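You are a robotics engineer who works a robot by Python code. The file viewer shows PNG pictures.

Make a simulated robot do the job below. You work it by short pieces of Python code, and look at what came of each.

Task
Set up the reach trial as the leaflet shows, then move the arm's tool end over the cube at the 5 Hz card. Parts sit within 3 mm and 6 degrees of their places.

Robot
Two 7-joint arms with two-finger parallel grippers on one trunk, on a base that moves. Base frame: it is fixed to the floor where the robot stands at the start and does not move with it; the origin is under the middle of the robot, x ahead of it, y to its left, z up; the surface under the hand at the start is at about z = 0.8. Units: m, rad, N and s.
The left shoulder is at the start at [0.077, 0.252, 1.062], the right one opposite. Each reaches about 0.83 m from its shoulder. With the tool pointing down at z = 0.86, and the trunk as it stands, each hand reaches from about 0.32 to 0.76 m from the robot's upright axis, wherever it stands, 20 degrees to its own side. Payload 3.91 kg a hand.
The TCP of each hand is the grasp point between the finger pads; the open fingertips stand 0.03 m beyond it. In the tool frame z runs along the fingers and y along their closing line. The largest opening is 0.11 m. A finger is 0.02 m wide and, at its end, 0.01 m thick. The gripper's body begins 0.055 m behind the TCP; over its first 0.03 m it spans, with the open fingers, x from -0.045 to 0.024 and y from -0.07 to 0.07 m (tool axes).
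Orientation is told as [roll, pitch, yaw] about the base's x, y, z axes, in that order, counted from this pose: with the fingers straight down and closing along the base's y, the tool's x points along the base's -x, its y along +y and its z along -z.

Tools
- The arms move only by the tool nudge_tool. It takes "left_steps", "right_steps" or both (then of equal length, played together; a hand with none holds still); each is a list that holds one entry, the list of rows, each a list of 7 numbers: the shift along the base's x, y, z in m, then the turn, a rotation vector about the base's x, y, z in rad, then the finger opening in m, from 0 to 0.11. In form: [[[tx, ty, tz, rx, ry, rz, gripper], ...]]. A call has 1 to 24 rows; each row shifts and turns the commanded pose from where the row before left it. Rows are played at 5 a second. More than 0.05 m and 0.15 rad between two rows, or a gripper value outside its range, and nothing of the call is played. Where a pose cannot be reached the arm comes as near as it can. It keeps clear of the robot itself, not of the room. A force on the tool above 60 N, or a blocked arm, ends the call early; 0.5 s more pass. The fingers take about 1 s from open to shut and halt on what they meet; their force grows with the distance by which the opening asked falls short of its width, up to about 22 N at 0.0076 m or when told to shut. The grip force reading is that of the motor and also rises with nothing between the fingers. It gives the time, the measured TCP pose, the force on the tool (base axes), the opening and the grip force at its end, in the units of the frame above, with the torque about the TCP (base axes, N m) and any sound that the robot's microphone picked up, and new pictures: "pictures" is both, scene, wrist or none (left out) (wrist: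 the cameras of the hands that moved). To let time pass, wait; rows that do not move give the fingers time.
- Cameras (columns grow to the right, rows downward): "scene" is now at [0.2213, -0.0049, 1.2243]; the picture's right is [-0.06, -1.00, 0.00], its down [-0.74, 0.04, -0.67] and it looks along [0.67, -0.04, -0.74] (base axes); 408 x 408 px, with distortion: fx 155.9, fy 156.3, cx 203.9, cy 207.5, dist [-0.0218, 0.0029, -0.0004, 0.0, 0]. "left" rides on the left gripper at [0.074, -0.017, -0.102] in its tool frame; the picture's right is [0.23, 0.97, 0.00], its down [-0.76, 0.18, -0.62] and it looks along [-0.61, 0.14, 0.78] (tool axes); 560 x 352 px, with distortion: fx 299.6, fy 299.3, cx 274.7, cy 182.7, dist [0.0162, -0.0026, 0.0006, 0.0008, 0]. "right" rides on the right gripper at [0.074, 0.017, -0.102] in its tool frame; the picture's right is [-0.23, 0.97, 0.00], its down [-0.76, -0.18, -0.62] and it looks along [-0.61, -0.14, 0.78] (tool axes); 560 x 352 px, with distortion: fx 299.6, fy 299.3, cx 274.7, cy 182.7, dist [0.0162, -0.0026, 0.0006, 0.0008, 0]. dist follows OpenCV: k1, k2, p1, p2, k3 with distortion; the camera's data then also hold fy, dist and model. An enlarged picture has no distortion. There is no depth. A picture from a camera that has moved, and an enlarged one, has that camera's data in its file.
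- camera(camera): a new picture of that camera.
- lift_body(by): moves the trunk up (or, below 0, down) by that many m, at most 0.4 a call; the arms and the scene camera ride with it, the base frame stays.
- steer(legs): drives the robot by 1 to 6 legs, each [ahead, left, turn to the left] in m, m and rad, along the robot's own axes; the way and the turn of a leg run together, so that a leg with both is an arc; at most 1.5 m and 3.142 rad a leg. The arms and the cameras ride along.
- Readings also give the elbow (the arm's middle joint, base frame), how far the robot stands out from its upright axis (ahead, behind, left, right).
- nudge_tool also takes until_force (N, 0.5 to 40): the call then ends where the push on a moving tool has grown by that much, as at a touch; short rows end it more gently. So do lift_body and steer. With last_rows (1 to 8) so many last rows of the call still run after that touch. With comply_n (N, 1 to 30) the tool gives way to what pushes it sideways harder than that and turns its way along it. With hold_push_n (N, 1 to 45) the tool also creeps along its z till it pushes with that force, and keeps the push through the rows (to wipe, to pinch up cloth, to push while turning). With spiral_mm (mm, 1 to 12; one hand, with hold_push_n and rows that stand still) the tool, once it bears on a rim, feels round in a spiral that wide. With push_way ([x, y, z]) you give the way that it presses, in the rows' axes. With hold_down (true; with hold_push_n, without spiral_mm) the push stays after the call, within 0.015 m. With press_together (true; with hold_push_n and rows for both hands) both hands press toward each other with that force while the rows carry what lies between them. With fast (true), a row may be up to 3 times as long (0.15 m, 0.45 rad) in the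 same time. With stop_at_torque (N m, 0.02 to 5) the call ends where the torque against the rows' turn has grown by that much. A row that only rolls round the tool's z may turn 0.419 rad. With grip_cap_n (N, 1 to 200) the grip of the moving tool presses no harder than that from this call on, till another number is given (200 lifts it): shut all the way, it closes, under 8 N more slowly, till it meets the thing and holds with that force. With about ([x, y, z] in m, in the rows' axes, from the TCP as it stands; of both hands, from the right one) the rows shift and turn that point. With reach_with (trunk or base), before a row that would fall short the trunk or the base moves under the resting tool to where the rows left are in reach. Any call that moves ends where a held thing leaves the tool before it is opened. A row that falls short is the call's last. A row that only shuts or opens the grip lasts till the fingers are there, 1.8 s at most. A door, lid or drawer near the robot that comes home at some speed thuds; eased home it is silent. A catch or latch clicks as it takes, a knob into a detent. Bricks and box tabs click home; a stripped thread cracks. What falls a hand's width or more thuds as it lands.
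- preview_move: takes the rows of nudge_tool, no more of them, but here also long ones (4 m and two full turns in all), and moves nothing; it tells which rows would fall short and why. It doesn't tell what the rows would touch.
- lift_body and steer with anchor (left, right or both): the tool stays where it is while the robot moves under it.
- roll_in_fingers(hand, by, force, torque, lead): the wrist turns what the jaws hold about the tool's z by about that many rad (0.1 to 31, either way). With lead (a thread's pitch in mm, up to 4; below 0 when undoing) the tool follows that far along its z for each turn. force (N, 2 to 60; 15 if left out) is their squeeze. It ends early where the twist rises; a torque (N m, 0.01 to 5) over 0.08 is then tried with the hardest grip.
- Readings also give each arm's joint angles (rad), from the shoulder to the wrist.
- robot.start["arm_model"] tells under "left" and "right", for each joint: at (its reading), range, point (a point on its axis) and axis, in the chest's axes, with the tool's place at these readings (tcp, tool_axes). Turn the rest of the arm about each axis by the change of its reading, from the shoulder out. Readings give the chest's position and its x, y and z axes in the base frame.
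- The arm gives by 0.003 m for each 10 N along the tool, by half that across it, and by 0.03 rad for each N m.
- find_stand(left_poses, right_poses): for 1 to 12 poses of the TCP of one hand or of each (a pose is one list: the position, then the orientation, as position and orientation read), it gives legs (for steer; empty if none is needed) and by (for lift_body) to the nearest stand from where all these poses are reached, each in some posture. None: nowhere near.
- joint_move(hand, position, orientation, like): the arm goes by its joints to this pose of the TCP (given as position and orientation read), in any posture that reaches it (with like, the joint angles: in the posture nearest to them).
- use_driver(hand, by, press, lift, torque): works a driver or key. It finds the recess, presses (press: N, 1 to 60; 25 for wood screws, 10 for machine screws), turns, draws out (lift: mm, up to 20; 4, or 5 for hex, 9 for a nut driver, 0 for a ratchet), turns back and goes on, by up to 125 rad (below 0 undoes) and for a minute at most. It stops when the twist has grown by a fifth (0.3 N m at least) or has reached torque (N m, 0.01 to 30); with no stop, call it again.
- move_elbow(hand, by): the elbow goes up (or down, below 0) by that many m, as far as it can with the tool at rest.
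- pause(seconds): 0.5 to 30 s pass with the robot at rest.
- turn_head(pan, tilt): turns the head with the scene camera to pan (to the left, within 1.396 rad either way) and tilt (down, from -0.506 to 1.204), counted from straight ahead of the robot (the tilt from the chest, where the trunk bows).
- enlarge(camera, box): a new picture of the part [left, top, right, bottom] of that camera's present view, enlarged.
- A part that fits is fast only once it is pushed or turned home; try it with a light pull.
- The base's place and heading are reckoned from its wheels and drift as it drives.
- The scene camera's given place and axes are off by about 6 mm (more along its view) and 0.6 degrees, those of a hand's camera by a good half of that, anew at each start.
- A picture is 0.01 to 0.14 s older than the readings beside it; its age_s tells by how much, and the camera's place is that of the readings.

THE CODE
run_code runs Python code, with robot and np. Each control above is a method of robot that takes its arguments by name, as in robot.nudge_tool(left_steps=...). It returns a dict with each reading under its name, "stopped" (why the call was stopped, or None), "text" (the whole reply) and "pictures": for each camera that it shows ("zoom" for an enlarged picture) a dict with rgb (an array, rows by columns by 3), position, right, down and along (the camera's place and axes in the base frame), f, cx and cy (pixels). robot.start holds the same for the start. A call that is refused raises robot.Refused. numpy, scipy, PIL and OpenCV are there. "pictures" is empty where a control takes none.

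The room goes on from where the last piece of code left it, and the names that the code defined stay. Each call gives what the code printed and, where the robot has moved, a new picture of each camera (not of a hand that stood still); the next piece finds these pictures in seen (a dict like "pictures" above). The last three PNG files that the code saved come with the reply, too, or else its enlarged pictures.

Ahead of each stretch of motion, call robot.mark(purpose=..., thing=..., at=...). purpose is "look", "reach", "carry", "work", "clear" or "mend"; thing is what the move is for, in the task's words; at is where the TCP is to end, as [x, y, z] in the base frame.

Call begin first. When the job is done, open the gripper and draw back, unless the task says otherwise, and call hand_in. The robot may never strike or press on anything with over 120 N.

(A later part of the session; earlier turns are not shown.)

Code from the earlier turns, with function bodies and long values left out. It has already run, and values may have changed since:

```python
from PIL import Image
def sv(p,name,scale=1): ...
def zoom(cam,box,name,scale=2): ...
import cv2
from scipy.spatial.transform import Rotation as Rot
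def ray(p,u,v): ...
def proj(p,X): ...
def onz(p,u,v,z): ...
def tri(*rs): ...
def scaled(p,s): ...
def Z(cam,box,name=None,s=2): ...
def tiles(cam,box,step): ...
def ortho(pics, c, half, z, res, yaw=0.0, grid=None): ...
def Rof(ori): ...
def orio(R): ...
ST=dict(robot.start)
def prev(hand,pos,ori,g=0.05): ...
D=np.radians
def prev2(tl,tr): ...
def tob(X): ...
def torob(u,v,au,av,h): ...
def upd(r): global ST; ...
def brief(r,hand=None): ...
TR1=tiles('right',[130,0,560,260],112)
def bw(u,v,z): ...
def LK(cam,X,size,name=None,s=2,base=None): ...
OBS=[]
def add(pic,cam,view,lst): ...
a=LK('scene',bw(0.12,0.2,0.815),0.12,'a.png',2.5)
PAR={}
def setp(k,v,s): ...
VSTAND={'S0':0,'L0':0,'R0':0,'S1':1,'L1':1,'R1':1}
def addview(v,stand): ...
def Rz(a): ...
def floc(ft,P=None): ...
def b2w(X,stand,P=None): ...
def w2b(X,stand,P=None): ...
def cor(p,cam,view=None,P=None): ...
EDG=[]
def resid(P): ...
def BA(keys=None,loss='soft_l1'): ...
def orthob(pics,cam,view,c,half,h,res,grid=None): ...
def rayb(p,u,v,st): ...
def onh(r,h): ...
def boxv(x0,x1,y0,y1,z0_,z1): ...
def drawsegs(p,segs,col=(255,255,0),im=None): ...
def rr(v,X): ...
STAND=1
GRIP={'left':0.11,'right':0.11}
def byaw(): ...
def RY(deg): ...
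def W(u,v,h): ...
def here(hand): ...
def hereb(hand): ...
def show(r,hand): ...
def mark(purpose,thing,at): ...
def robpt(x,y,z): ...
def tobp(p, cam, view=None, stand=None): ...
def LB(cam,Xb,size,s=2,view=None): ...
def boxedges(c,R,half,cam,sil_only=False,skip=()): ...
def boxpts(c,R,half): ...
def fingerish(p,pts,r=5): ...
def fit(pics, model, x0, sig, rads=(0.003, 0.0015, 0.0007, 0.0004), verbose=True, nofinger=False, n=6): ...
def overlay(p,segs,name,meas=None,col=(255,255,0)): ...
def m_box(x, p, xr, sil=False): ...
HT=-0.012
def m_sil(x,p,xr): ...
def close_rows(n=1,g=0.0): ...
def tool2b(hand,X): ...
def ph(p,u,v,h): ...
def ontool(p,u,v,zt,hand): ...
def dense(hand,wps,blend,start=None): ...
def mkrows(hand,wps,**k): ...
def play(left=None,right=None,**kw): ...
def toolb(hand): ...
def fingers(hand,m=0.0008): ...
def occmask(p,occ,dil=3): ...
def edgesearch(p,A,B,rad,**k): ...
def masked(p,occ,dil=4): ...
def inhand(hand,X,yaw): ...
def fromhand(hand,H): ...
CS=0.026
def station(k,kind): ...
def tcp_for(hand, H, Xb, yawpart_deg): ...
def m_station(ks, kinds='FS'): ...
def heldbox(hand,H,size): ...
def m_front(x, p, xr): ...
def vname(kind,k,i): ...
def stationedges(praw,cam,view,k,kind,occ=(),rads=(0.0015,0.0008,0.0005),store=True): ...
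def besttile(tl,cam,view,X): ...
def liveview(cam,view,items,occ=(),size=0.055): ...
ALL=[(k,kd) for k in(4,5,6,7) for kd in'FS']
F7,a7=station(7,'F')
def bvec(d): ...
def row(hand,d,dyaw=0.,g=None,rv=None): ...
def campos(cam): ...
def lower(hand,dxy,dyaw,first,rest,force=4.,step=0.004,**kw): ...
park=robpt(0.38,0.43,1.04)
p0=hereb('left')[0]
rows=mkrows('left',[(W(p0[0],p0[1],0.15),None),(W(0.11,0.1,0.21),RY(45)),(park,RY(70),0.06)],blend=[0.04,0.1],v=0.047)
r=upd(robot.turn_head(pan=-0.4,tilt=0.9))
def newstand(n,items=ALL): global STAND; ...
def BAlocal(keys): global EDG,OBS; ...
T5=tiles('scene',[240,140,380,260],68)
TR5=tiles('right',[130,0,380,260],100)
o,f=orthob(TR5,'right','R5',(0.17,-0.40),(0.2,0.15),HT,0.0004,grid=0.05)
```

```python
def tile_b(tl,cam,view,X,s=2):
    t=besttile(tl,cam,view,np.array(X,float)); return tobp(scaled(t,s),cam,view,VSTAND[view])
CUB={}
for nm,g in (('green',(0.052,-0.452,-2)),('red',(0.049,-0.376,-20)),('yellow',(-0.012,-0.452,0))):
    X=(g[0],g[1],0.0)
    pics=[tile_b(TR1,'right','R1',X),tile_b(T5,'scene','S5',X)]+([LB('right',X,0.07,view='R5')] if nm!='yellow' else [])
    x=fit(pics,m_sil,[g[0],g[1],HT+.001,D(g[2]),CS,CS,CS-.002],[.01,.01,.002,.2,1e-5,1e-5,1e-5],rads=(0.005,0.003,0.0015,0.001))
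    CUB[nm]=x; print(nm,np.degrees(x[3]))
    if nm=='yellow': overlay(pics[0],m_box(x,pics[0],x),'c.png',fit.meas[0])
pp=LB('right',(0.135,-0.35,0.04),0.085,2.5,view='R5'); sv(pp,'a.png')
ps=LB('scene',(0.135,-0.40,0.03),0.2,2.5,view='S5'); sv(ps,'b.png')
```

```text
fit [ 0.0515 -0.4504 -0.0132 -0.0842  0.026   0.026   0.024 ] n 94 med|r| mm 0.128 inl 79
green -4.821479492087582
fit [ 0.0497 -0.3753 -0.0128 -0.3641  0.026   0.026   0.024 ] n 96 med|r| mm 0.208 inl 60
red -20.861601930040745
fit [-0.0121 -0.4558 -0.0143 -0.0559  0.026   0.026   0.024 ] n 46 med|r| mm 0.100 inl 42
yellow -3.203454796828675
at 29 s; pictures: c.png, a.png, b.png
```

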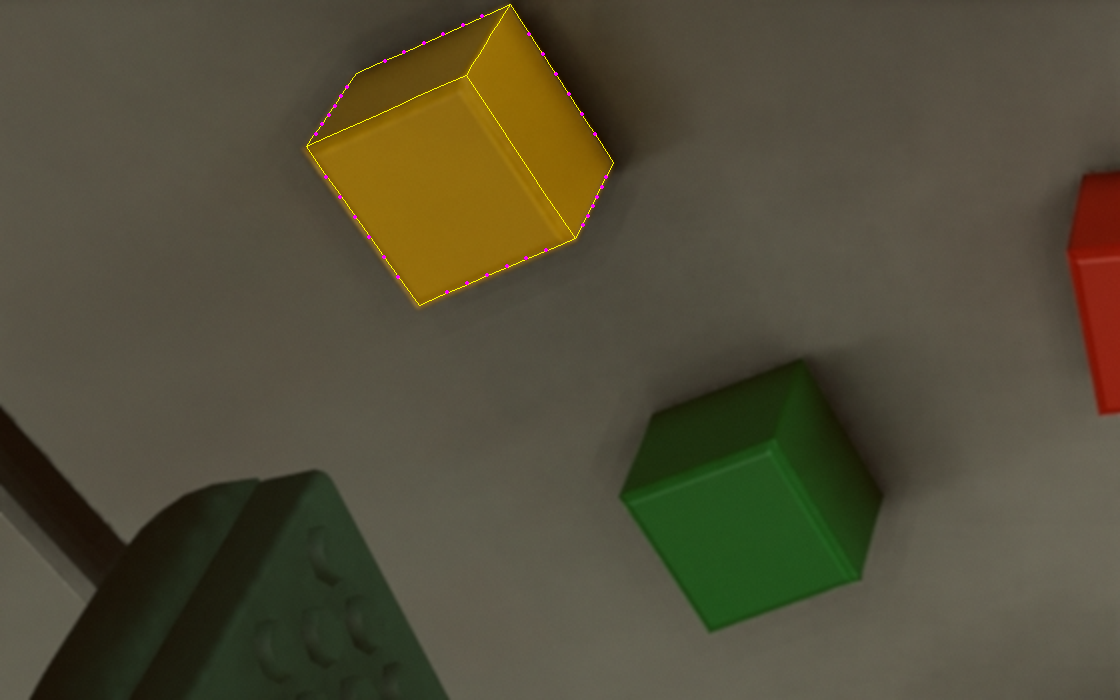

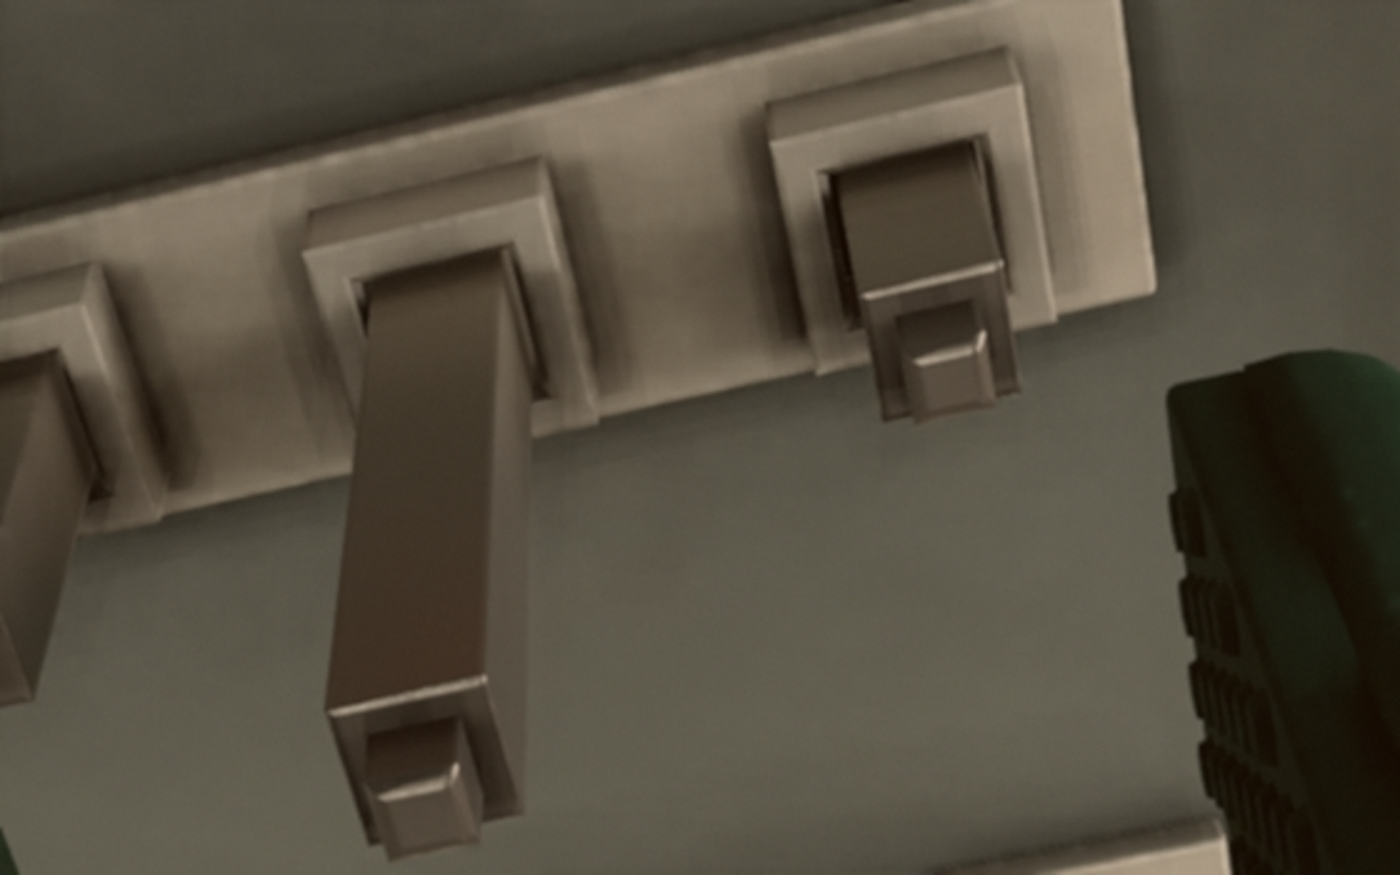

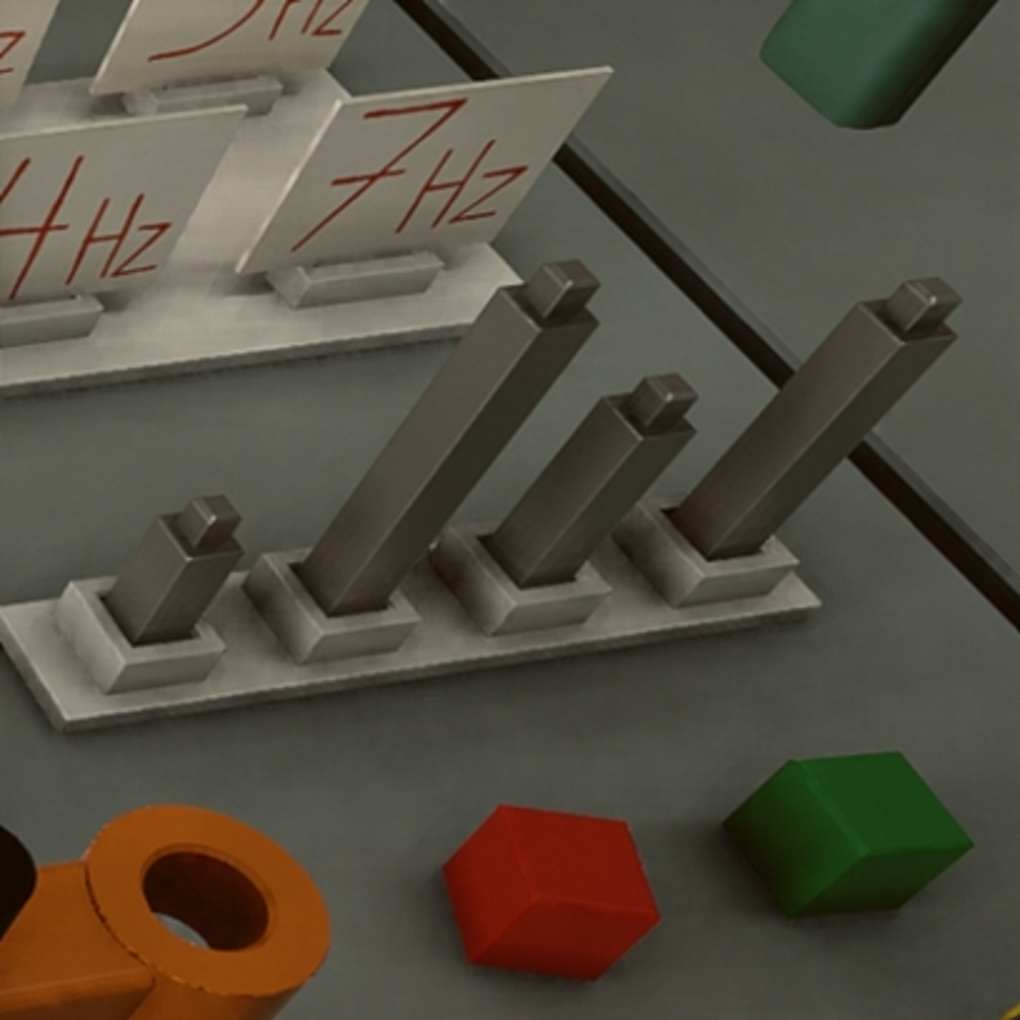

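```python
def pick_cube(nm,via=(),hand='right'):
    x=CUB[nm]; yw=np.degrees(x[3])
    mark('reach',nm+' cube',W(x[0],x[1],0.029))
    rows=mkrows(hand,list(via)+[(W(x[0],x[1],0.11),RY(yw),0.048),(W(x[0],x[1],0.029),None)],blend=[0.08]*len(via)+[0.04],v=0.045)
    r=play(**{hand:rows}); show(r,hand)
    assert not r['stopped']
    p=LB(hand,(x[0],x[1],0.005),0.07)
    xf=fit([masked(p,fingers(hand))],m_sil,[x[0],x[1],HT+.001,x[3],CS,CS,CS-.002],[.01,.01,.003,.2,1e-5,1e-5,1e-5],rads=(0.003,0.0015,0.0007,0.0004))
    H=inhand(hand,[xf[0],xf[1],xf[2]-.001],xf[3]); print('in tool',H[0],np.degrees(H[1]))
    overlay(p,m_box(xf,p,xf),'a.png',fit.meas[0])
    assert abs(H[0][0])<0.005 and abs(H[0][1])<0.005 and 0.037<H[0][2]<0.046 and abs(H[1])<D(4)
    r=play(**{hand:close_rows()},grip_cap_n=15); show(r,hand)
    assert 0.023<r[hand+'_grip_width']<0.027
    p=LB(hand,(x[0],x[1],0.005),0.06); X,y=fromhand(hand,(H[0]*[1,0,1],0.))
    xg=fit([p],m_front,[X[0],X[1],xf[2],y,CS,CS,CS-.002],[.003,.003,1e-5,.02,1e-5,1e-5,1e-5],rads=(0.002,0.0012,0.0007,0.0004),n=8)
    overlay(p,m_box(xg,p,xg),'b.png',fit.meas[0])
    return incam(p,[xg[0],xg[1],xg[2]-.001],xg[3]),inhand(hand,[xg[0],xg[1],xg[2]-.001],y)
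def camR(p): return np.stack([p['right'],p['down'],p['along']],1)
def incam(p,X,yaw): return (np.asarray(X)-p['position'])@camR(p), camR(p).T@Rz(yaw)
def fromcam(p,C):
    R=camR(p)@C[1]; return p['position']+camR(p)@C[0], np.arctan2(R[1,0],R[0,0]), R
HC,HELD=pick_cube('green')
```

```text
[right] rows 7 moved-commanded (board, mm) [ 0.2 -0.2  0.2]
right t=30.9 b=[ 0.0518 -0.4507  0.0292] yaw=-4.49 rp=[-0.23  0.  ] F=[0.3, -0.1, 0.3] T=[-0.04, 0.0, 0.01] w=0.0483 gf=0.0 elbow=[-0.2352 -0.5625  0.2294] q=[2.321, 1.887, -1.81, 2.122, -1.658, 1.552, -2.597] stopped=None
   > right joints allow a turn about the tool's z of: [5.585, -0.349]
fit [ 0.0521 -0.449  -0.0097 -0.0746  0.026   0.026   0.024 ] n 36 med|r| mm 0.074 inl 30
in tool [-0.0002  0.0018  0.0399] 0.21837823440622486
   [right] rows 1 moved-commanded (board, mm) [-0.2 -0.2  0.4]
right t=32.5 b=[ 0.0516 -0.4508  0.0296] yaw=-4.49 rp=[-0.23 -0.11] F=[0.3, -0.4, -0.3] T=[0.01, -0.02, -0.01] w=0.0248 gf=13.2 elbow=[-0.2352 -0.5625  0.2294] q=[2.32, 1.888, -1.808, 2.122, -1.656, 1.552, -2.597] stopped=None
   > right joints allow a turn about the tool's z of: [5.585, -0.349]
fit [ 0.0522 -0.451  -0.0097 -0.0919  0.026   0.026   0.024 ] n 23 med|r| mm 0.109 inl 19
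at 33 s; pictures: scene, right, a.png, b.png
```

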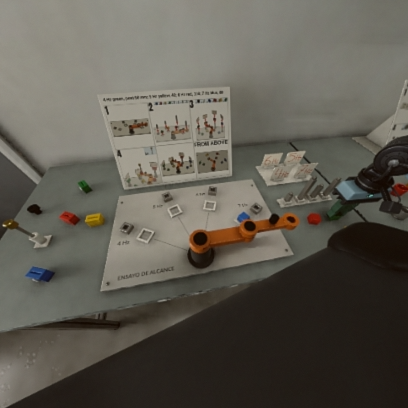

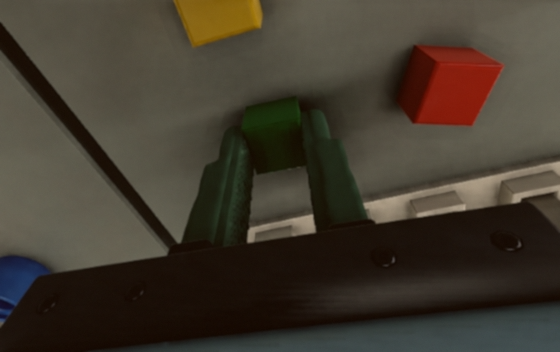

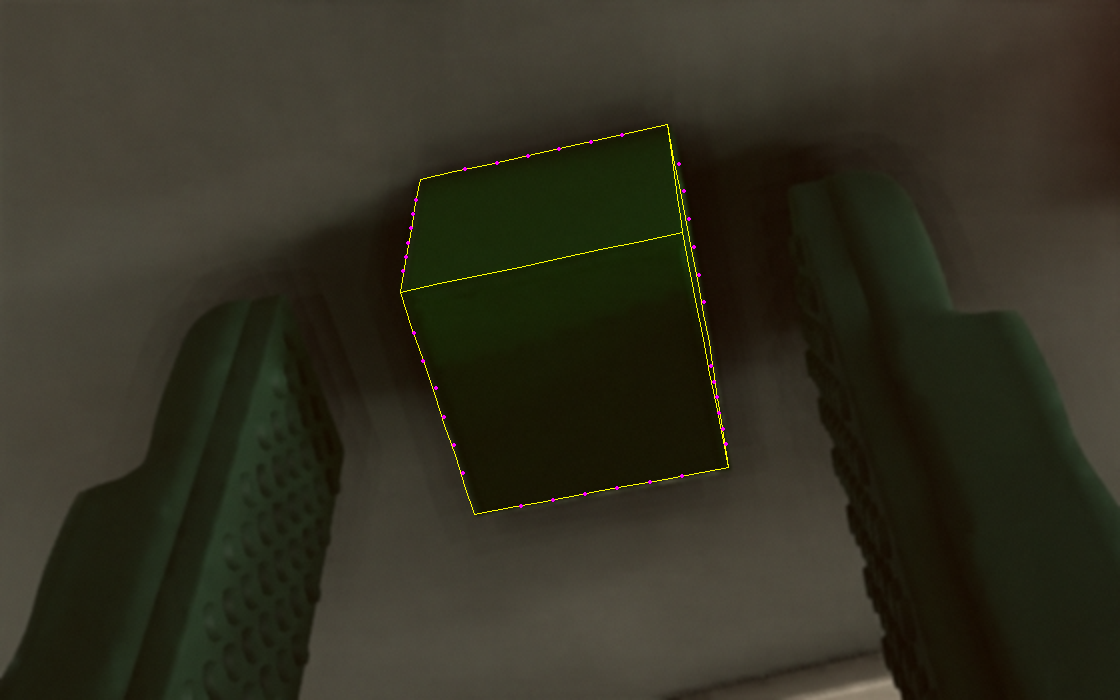

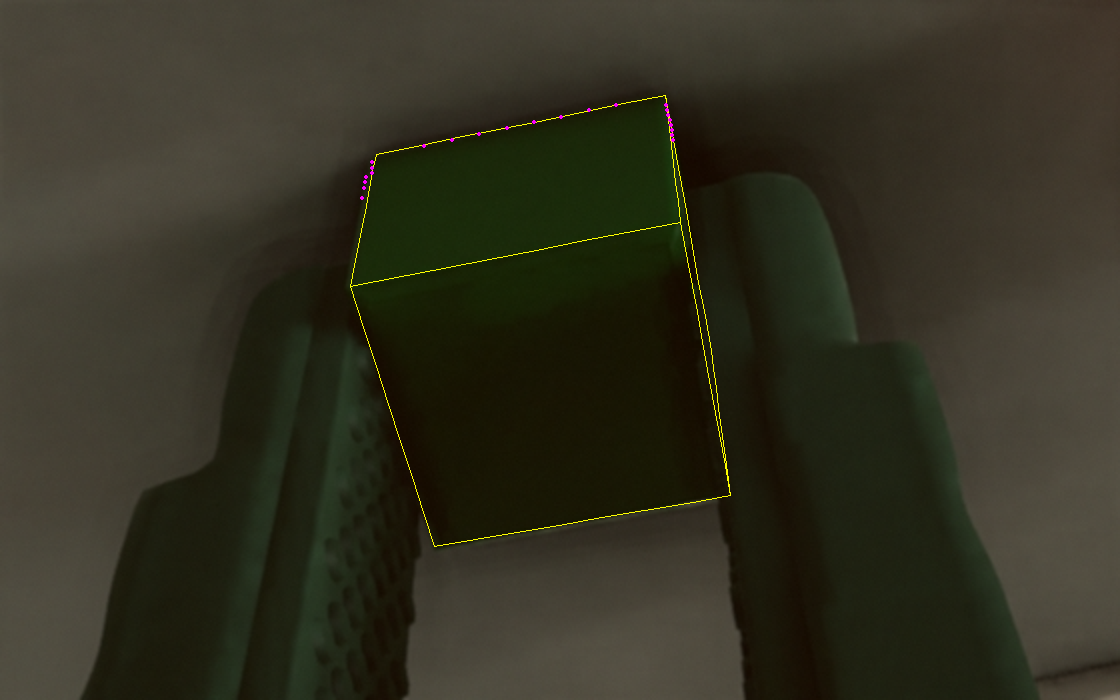

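```python
NV=[10]
def measure_frame(k,hand,HC):
    F,a=station(k,'F'); Sx,_=station(k,'S')
    pf=LB(hand,(F[0],F[1],0.012),0.06); pk=LB(hand,(Sx[0],Sx[1],0.008),0.06)
    X,y,R=fromcam(pf,HC)
    xg=fit([pf],m_front,[X[0],X[1],X[2]+.001,y,CS,CS,CS-.002],[.002,.002,1e-5,.004,1e-5,1e-5,1e-5],rads=(0.0012,0.0007,0.0004),n=8)
    print('held moved by',np.round((xg[:2]-X[:2])*1e3,2),'yaw',np.degrees(y),'hand',hereb(hand)[1])
    occ=fingers(hand)+[boxpts(np.array([xg[0],xg[1],xg[2]+.012]),Rz(xg[3]),np.array([.0135]*3))]
    pfm,pkm=masked(pf,occ),masked(pk,occ); md=m_station([k])
    xb=fit([pfm,pkm],md,[0,0,0.001,0],[.005,.005,.002,.02],n=10,rads=(0.0025,0.0012,0.0006,0.0004))
    im=overlay(pfm,md(xb,pfm,xb),None,fit.meas[0]); drawsegs(pf,m_box(xg,pf,xg),(0,255,255),im).save('a.png'); overlay(pkm,md(xb,pkm,xb),'b.png',fit.meas[1])
    dy=(np.degrees(a+xb[3])-hereb(hand)[1]+45)%90-45
    d=F+xb[:2]-xg[:2]; dh=xb[2]-(xg[2]-.001); print('delta mm',np.round(d*1e3,2),'dh',round(dh*1e3,1),'dyaw',round(dy,2))
    return d,dh,dy
def carry_cube(nm,k,yaw,via,hand='right'):
    F,a=station(k,'F'); pt,Rt=tcp_for(hand,HELD,(F[0],F[1],0.026),yaw); p0=hereb(hand)[0]
    mark('carry',nm+' cube',pt-[0,0,0.025])
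    rows=mkrows(hand,[(W(p0[0],p0[1],0.14),None)]+via+[(pt+[0,0,0.075],Rt),(pt,Rt)],blend=[0.05]+[0.1]*len(via)+[0.04],v=0.047)
    r=play(**{hand:rows}); show(r,hand); assert not r['stopped']
    return measure_frame(k,hand,HC)
d,dh,dy=carry_cube('green',4,-30,[(W(0.075,-0.3,0.145),RY(-10))])
```

```text
[right] rows 18 moved-commanded (board, mm) [ 0.4  1.5 -1.5]
right t=36.5 b=[0.085  0.1491 0.0648] yaw=-30.22 rp=[0.17 0.52] F=[-0.2, -0.3, 0.6] T=[0.0, -0.02, -0.02] w=0.0248 gf=12.9 elbow=[ 0.0878 -0.1602  0.291 ] q=[2.272, 0.106, -1.712, 1.583, -1.429, 1.435, -0.934] stopped=None
   > right joints allow a turn about the tool's z of: [4.014, -1.92]
fit [ 0.0835  0.1485  0.0244 -0.5431  0.026   0.026   0.024 ] n 24 med|r| mm 0.109 inl 24
held moved by [-0.16 -0.  ] yaw -31.01135022297206 hand -30.220307551379086
fit [-0.001  -0.0005  0.0022 -0.0009] n 134 med|r| mm 0.064 inl 127
delta mm [ 0.55 -1.5 ] dh -21.2 dyaw 0.2
at 36 s; pictures: scene, right, a.png, b.png
```

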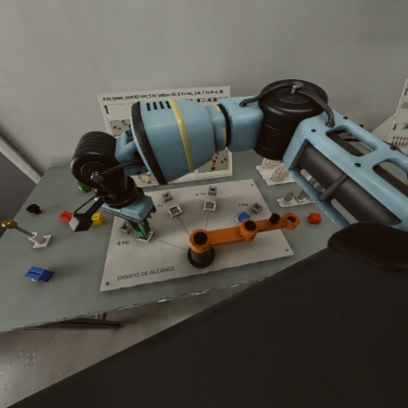

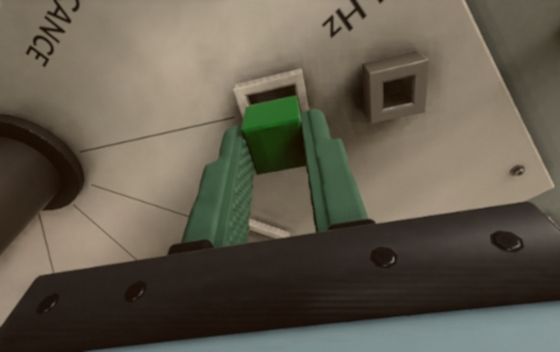

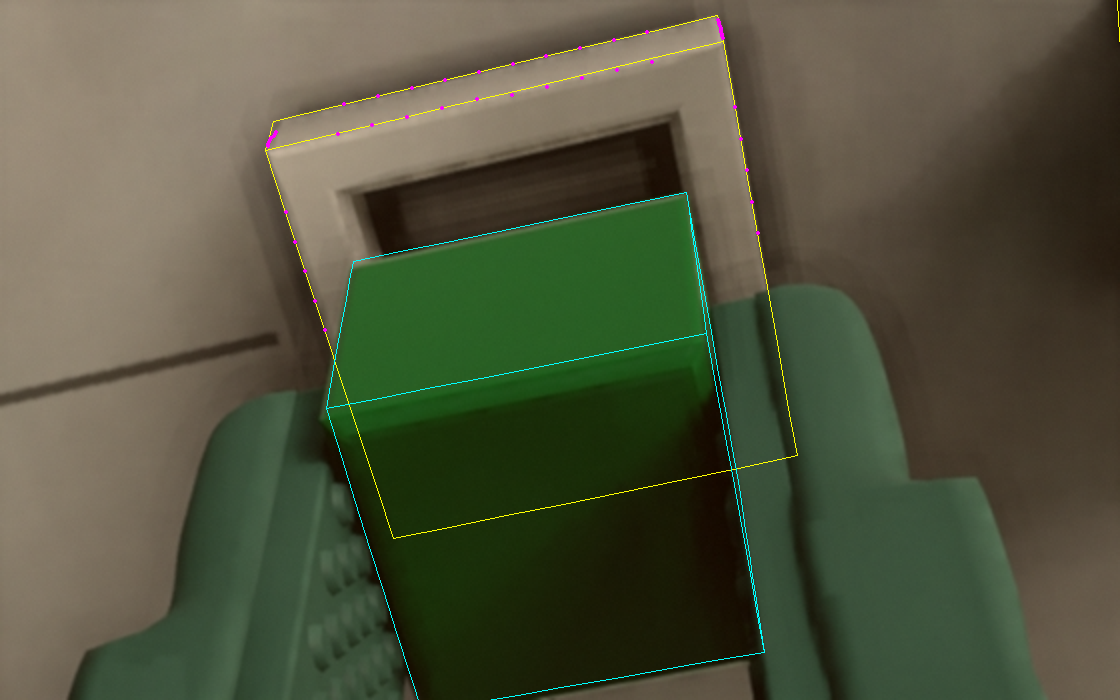

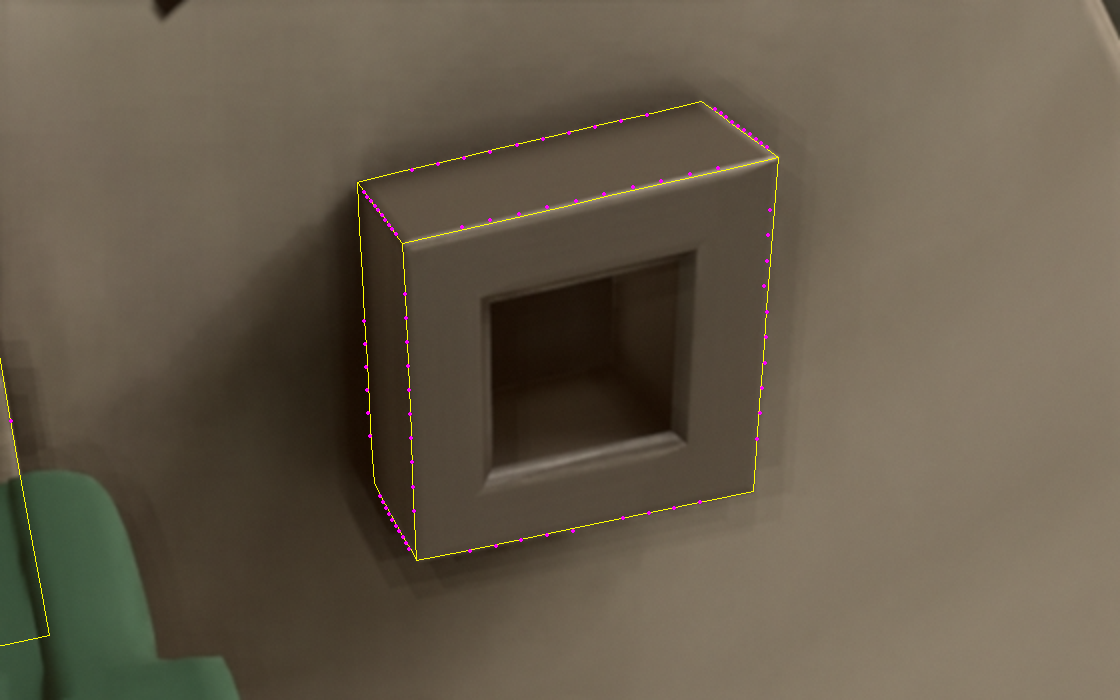

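```python
def storeview(hand,extra=()):
    NV[0]+=1; liveview(hand,hand[0].upper()+str(NV[0]),ALL,fingers(hand)+list(extra))
storeview('right',[heldbox('right',HELD,[CS+.002]*3)])
r=lower('right',d,dy,0.008,-dh-0.008+0.004)
sv(LB('right',(0.085,0.147,0.008),0.06),'a.png')
```

```text
R11 [2, 5, 2, 0, 0, 0, 0, 0]
   [right] rows 7 moved-commanded (board, mm) [-0.3 -0.8  4. ]
right t=38.7 b=[0.0853 0.1468 0.0436] yaw=-30.22 rp=[0.17 0.4 ] F=[-0.3, 0.5, 0.8] T=[0.0, -0.01, 0.0] w=0.0248 gf=13.1 elbow=[ 0.0889 -0.1607  0.2786] q=[2.238, 0.108, -1.738, 1.585, -1.464, 1.407, -0.932] stopped=stopped in row 7 (right hand): the force on the tool changed by as much as was asked; the commanded pose now lies on the row's line, as far along as the tool got
   > right joints allow a turn about the tool's z of: [4.014, -1.92]
   > stopped in row 7 (right hand): the force on the tool changed by as much as was asked; the commanded pose now lies on the row's line, as far along as the tool got
   went (mm): camera [  1.7  -1.5 -22.9] tcp [  0.3  -2.3 -21.2]
at 39 s; pictures: scene, right, a.png
```

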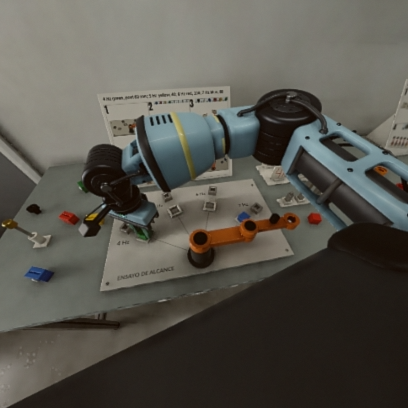

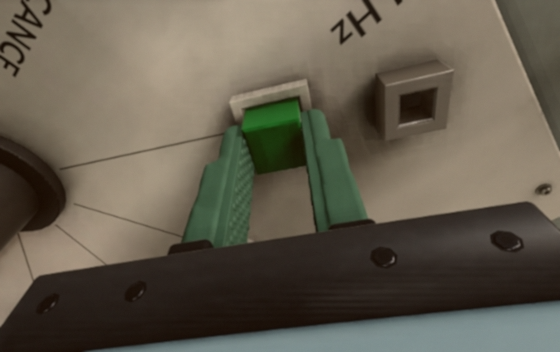

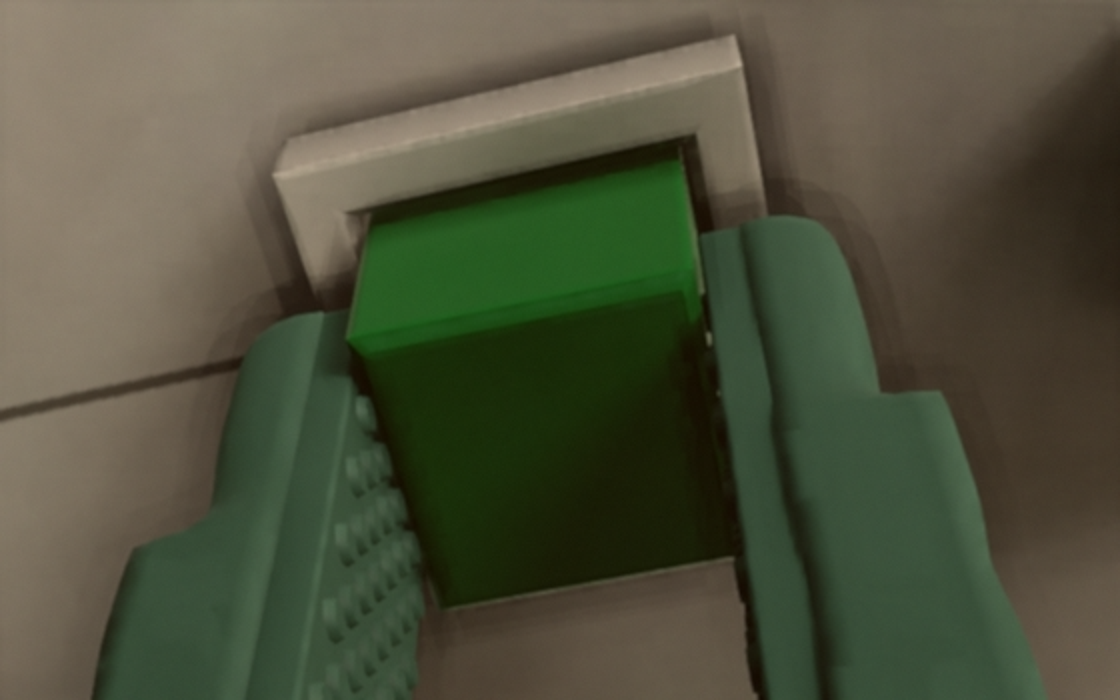

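```python
def release(hand,thing,g,up):
    p0=hereb(hand)[0]; mark('clear',thing,W(p0[0],p0[1],up))
    r=play(**{hand:close_rows(1,g)}); return (W(p0[0],p0[1],up),None)
up=release('right','green cube',0.044,0.145)
HC,HELD=pick_cube('yellow',via=[up,(W(0.06,-0.3,0.15),RY(-10))])
pv=LB('scene',(0.085,0.147,0.01),0.07,2.5)
xv=fit([pv],m_station([4],'F'),[0,0,0,0],[.003,.003,1e-5,.01]); F,a=station(4,'F')
overlay(pv,m_box([F[0]+xv[0],F[1]+xv[1],0.001,a,CS,CS,CS-.002],pv,[F[0],F[1],0.001,a,CS,CS,CS-.002]),'c.png')
```

```text
[right] rows 1 moved-commanded (board, mm) [0. 0. 0.]
   [right] rows 19 moved-commanded (board, mm) [-0.5 -3.  -0.5]
right t=43.5 b=[-0.0126 -0.4588  0.0285] yaw=-3.29 rp=[ 0.   -0.11] F=[0.0, -0.9, 0.1] T=[0.02, 0.0, 0.01] w=0.0482 gf=0.1 elbow=[-0.3087 -0.5531  0.2324] q=[2.225, 2.096, -1.728, 2.279, -1.66, 1.539, -2.672] stopped=None
   > right joints allow a turn about the tool's z of: [5.585, -0.175]
fit [-0.0124 -0.453  -0.0085 -0.0484  0.026   0.026   0.024 ] n 36 med|r| mm 0.083 inl 36
in tool [0.0001 0.0058 0.038 ] 0.5204146742419122
Traceback (most recent call last):
  File "code45", line 6, in <module>
    HC,HELD=pick_cube('yellow',via=[up,(W(0.06,-0.3,0.15),RY(-10))])
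            ~~~~~~~~~^^^^^^^^^^^^^^^^^^^^^^^^^^^^^^^^^^^^^^^^^^^^^^^
  File "code42", line 12, in pick_cube
    assert abs(H[0][0])<0.005 and abs(H[0][1])<0.005 and 0.037<H[0][2]<0.046 and abs(H[1])<D(4)
           ^^^^^^^^^^^^^^^^^^^^^^^^^^^^^^^^^^^^^^^^^^^^^^^^^^^^^^^^^^^^^^^^^^^^^^^^^^^^^^^^^^^^
AssertionError
at 43 s; pictures: scene, right, a.png
```

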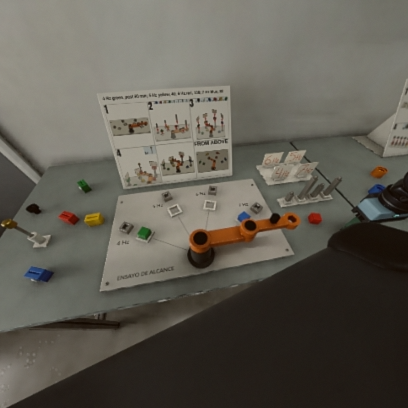

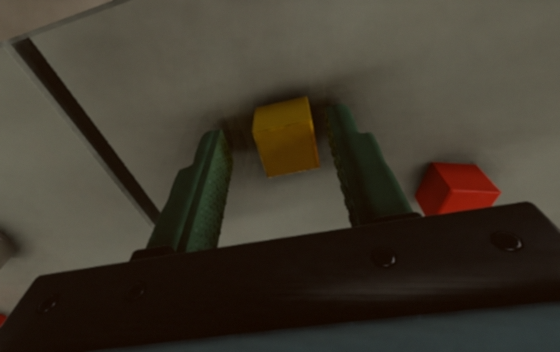

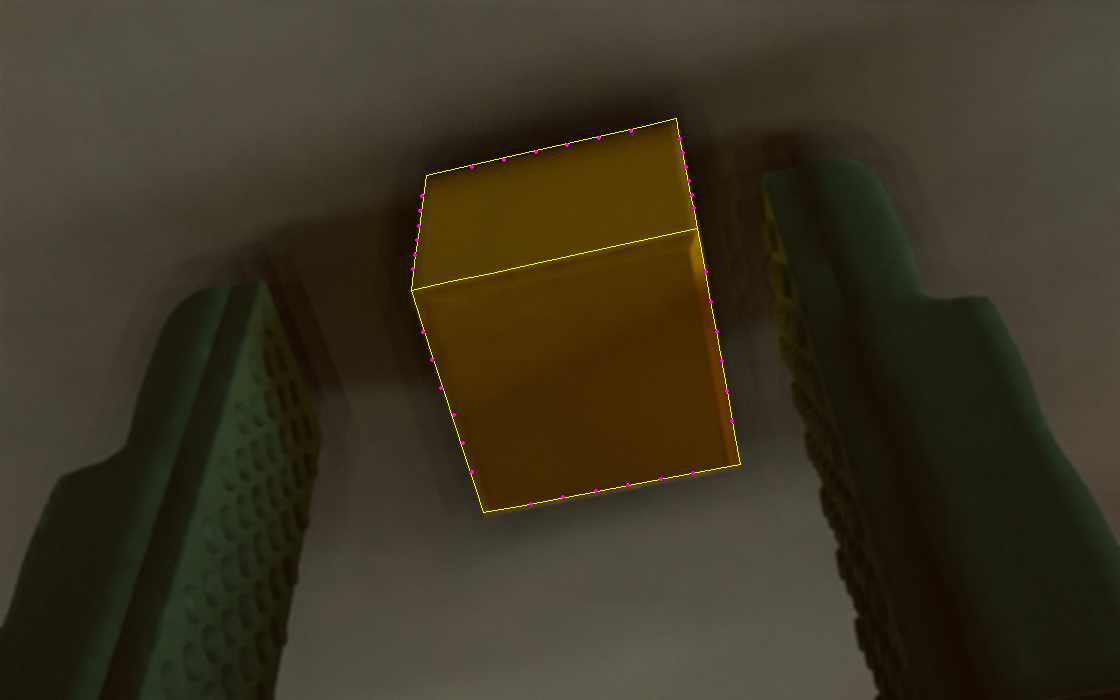

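```python
CMD={h:here(h) for h in('left','right')}
_play1=play
def play(left=None,right=None,**kw):
    r=_play1(left=left,right=right,**kw)
    for h,rows in(('left',left),('right',right)):
        if not rows: continue
        p,R=CMD[h]; pm,Rm=here(h); p=p+np.array(rows)[:,:3].sum(0)
        for q in rows: R=Rot.from_rotvec(q[3:6]).as_matrix()@R
        if r['stopped'] or 'hold_push_n' in kw or 'comply_n' in kw:
            p[2]=pm[2]
            if np.linalg.norm(p-pm)>0.003: p=pm
        moved=np.abs(np.array(rows)[:,:3]).sum()>0.005
        if moved:
            p=p+0.3*(pm-p); R=Rot.from_rotvec(0.3*Rot.from_matrix(Rm@R.T).as_rotvec()).as_matrix()@R
        CMD[h]=(p,R)
    return r
_mk1=mkrows
def mkrows(hand,wps,**k):
    k.setdefault('start',CMD[hand]); return _mk1(hand,wps,**k)
def grip_cube(xf,hand='right'):
    H=inhand(hand,[xf[0],xf[1],xf[2]-.001],xf[3]); off=xf[:2]-hereb(hand)[0][:2]
    if abs(H[0][1])>0.003 or abs(H[0][0])>0.004:
        play(**{hand:[row(hand,(off[0],off[1],0))]}); H=(H[0]*[0,0,1],H[1])
    r=play(**{hand:close_rows()},grip_cap_n=15); show(r,hand)
    assert 0.023<r[hand+'_grip_width']<0.027
    p=LB(hand,(xf[0],xf[1],0.005),0.06); X,y=fromhand(hand,(H[0]*[1,0,1],0.))
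    xg=fit([masked(p,[])],m_front,[xf[0],xf[1],xf[2],y,CS,CS,CS-.002],[.003,.003,.001,.005,1e-5,1e-5,1e-5],rads=(0.003,0.002,0.0012,0.0007,0.0004),n=8)
    overlay(p,m_box(xg,p,xg),'c.png',fit.meas[0])
    return incam(p,[xg[0],xg[1],xg[2]-.001],xg[3]),inhand(hand,[xg[0],xg[1],xg[2]-.001],y)
def pick_cube(nm,via=(),hand='right'):
    x=CUB[nm]; yw=np.degrees(x[3])
    mark('reach',nm+' cube',W(x[0],x[1],0.029))
    rows=mkrows(hand,list(via)+[(W(x[0],x[1],0.11),RY(yw),0.048),(W(x[0],x[1],0.029),None)],blend=[0.05]+[0.08]*(len(via)-1)+[0.04],v=0.045)
    r=play(**{hand:rows}); show(r,hand); assert not r['stopped']
    p=LB(hand,(x[0],x[1],0.005),0.07)
    xf=fit([masked(p,fingers(hand))],m_sil,[x[0],x[1],HT+.001,x[3],CS,CS,CS-.002],[.01,.01,.003,.2,1e-5,1e-5,1e-5],rads=(0.003,0.0015,0.0007,0.0004))
    H=inhand(hand,[xf[0],xf[1],xf[2]-.001],xf[3]); print('in tool',H[0],np.degrees(H[1]))
    assert abs(H[0][0])<0.007 and abs(H[0][1])<0.007 and 0.036<H[0][2]<0.046 and abs(H[1])<D(4)
    return grip_cube(xf,hand)
CMD['right']=(CMD['right'][0]+bvec((0,0.001,0)),CMD['right'][1])
HC,HELD=grip_cube(np.array([-0.0124,-0.4535,-0.0095,-0.0484])); print(HELD)
```

```text
[right] rows 1 moved-commanded (board, mm) [-0.1  0.7 -1.5]
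   [right] rows 1 moved-commanded (board, mm) [0. 0. 0.]
right t=45.6 b=[-0.0125 -0.4528  0.027 ] yaw=-3.29 rp=[-0.11 -0.11] F=[-0.3, -0.5, -0.2] T=[0.01, 0.01, -0.05] w=0.0252 gf=13.0 elbow=[-0.3043 -0.5543  0.2291] q=[2.222, 2.089, -1.726, 2.295, -1.66, 1.538, -2.649] stopped=None
   > right joints allow a turn about the tool's z of: [5.585, -0.349]
fit [-0.0131 -0.4514 -0.0066 -0.0587  0.026   0.026   0.024 ] n 24 med|r| mm 0.019 inl 24
(array([0.0007, 0.0015, 0.0346]), np.float64(0.0))
at 46 s; pictures: scene, right, c.png
```

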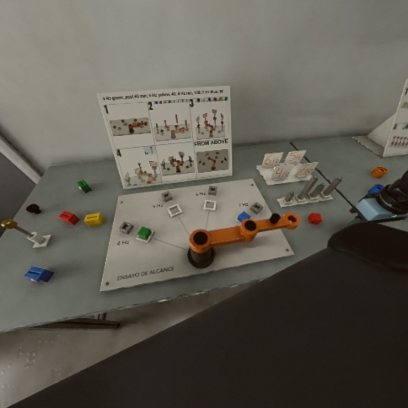

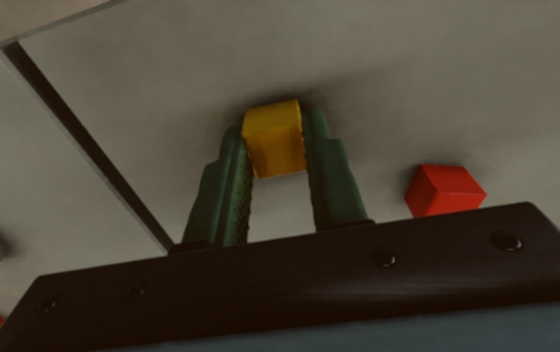

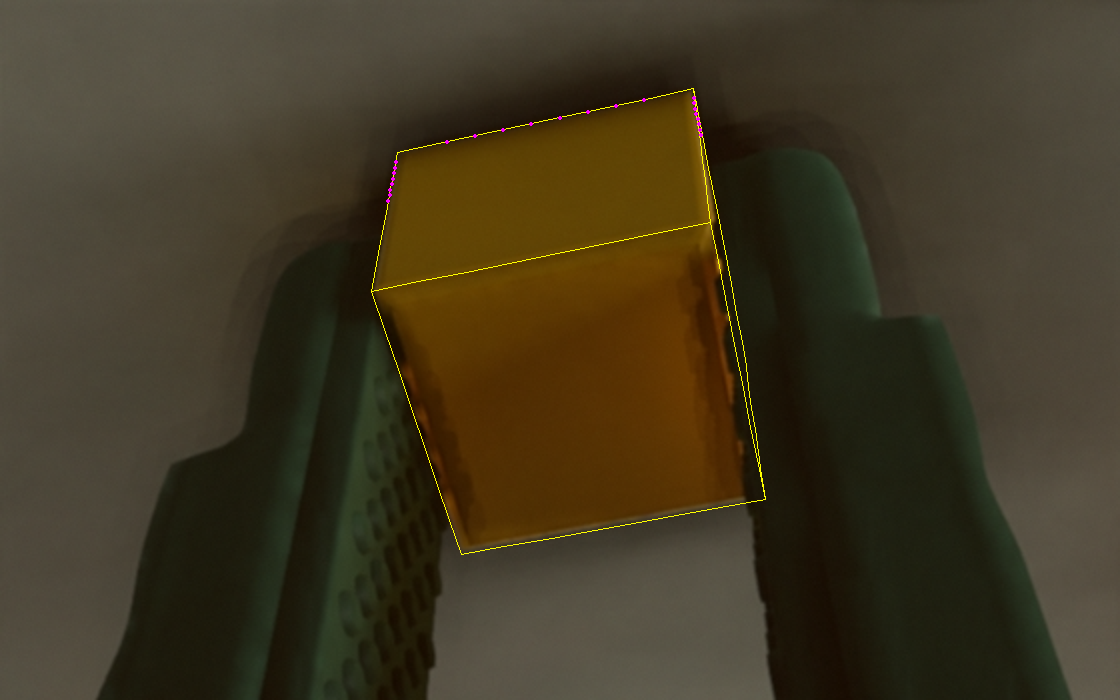

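```python
assert 0.023<ST['right_grip_width']<0.027
d,dh,dy=carry_cube('yellow',5,20,[(W(0.07,-0.3,0.155),RY(0))])
```

```text
[right] rows 17 moved-commanded (board, mm) [ 1.5  2.6 -0.3]
right t=49.4 b=[0.1626 0.0594 0.0592] yaw=20.14 rp=[-0.11  0.06] F=[0.2, 0.5, 0.3] T=[-0.05, 0.02, -0.02] w=0.0252 gf=13.2 elbow=[ 0.0974 -0.2438  0.2349] q=[2.096, 0.358, -1.518, 1.595, -1.607, 1.611, -2.035] stopped=None
   > right joints allow a turn about the tool's z of: [5.061, -0.873]
fit [0.1618 0.0603 0.0224 0.3563 0.026  0.026  0.024 ] n 24 med|r| mm 0.135 inl 24
held moved by [-0.03  0.18] yaw 20.245956829721745 hand 20.142682640620276
fit [-0.0003  0.0003  0.0011  0.0003] n 86 med|r| mm 0.044 inl 86
delta mm [-2.2  -1.83] dh -20.3 dyaw -0.15
at 49 s; pictures: scene, right, a.png, b.png
```

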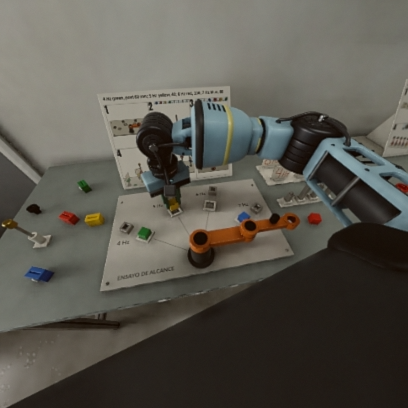

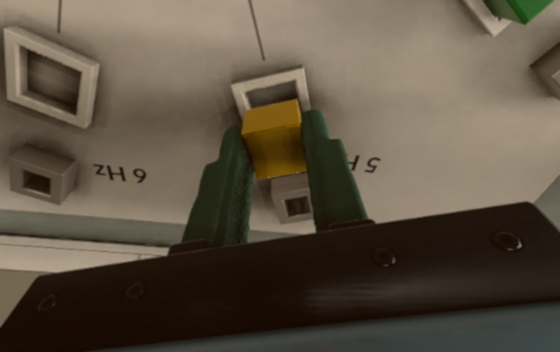

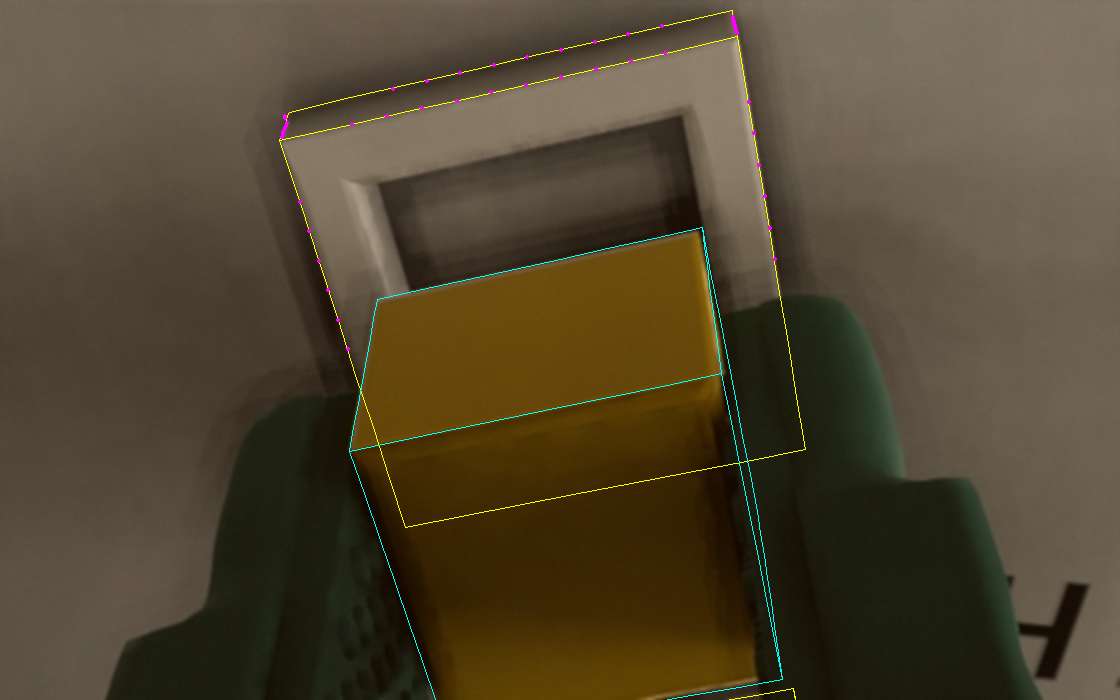

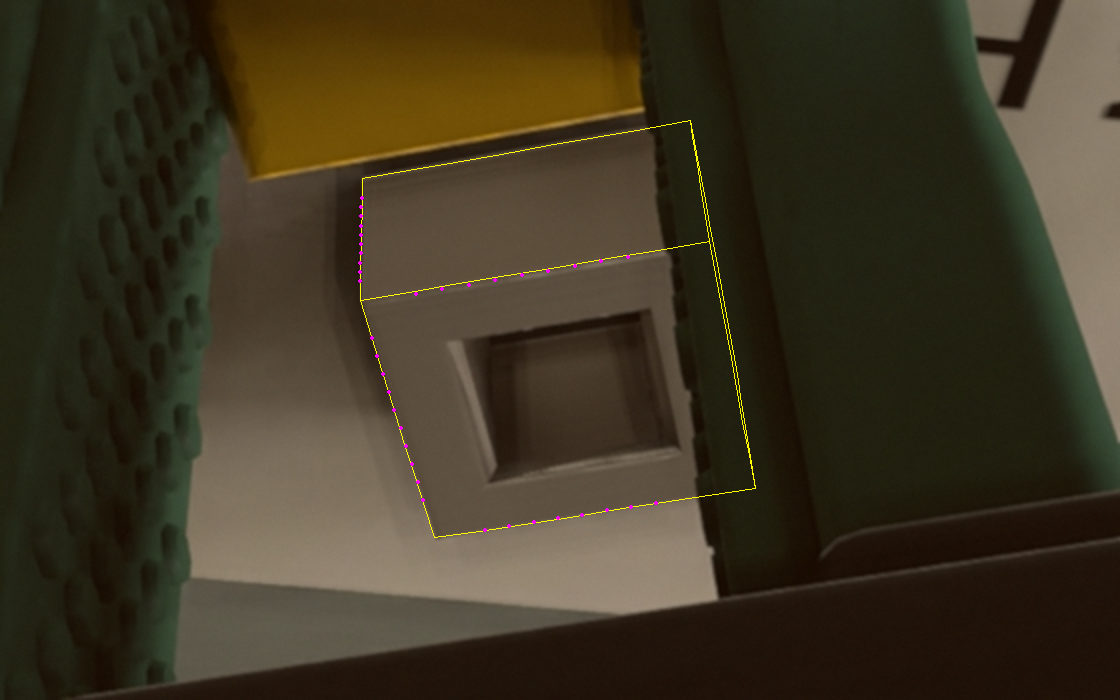

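```python
_es1=edgesearch
def edgesearch(p,A,B,rad,**k):
    if '_f' not in p:
        im=np.asarray(p['rgb']).astype(np.float32); p['_f']=im*(100/max(40,im.mean()))
    k.setdefault('minG',0.6)
    return _es1(p,A,B,rad,**k)
pf=LB('right',(0.16,0.058,0.012),0.06); X,y,R=fromcam(pf,HC)
print('cam h',pf['position'][2],'tcp h',hereb('right')[0][2])
xg=fit([pf],m_sil,[X[0],X[1],X[2]-.002,y,CS,CS,CS-.002],[.003,.003,.004,.004,1e-5,1e-5,1e-5],rads=(0.0012,0.0007,0.0004),n=8)
overlay(pf,m_box(xg,pf,xg),'c.png',fit.meas[0])
xg=fit([pf],m_front,[X[0],X[1],X[2]-.002,y,CS,CS,CS-.002],[.003,.003,.004,.004,1e-5,1e-5,1e-5],rads=(0.0012,0.0007,0.0004),n=8)
xg=fit([pf],m_front,[xg[0],xg[1],X[2]+.001-.0035,y,CS,CS,CS-.002],[.003,.003,1e-5,.004,1e-5,1e-5,1e-5],rads=(0.0012,0.0007,0.0004),n=8)
HC=incam(pf,[xg[0],xg[1],xg[2]-.001],xg[3])
d,dh,dy=measure_frame(5,'right',HC)
```

```text
cam h 0.1600853191819963 tcp h 0.05920930922537937
fit [0.163  0.0598 0.0163 0.3249 0.026  0.026  0.024 ] n 45 med|r| mm 0.079 inl 44
fit [0.1621 0.0601 0.0181 0.3525 0.026  0.026  0.024 ] n 24 med|r| mm 0.031 inl 24
fit [0.1617 0.0601 0.0189 0.3532 0.026  0.026  0.024 ] n 24 med|r| mm 0.045 inl 24
fit [0.1617 0.0601 0.0189 0.3536 0.026  0.026  0.024 ] n 23 med|r| mm 0.052 inl 23
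held moved by [ 0.02 -0.04] yaw 20.235794608702594 hand 20.142682640620276
fit [-0.0003  0.0003  0.001   0.0004] n 94 med|r| mm 0.024 inl 94
delta mm [-2.11 -1.65] dh -16.9 dyaw -0.14
at 49 s; pictures: c.png, a.png, b.png
```

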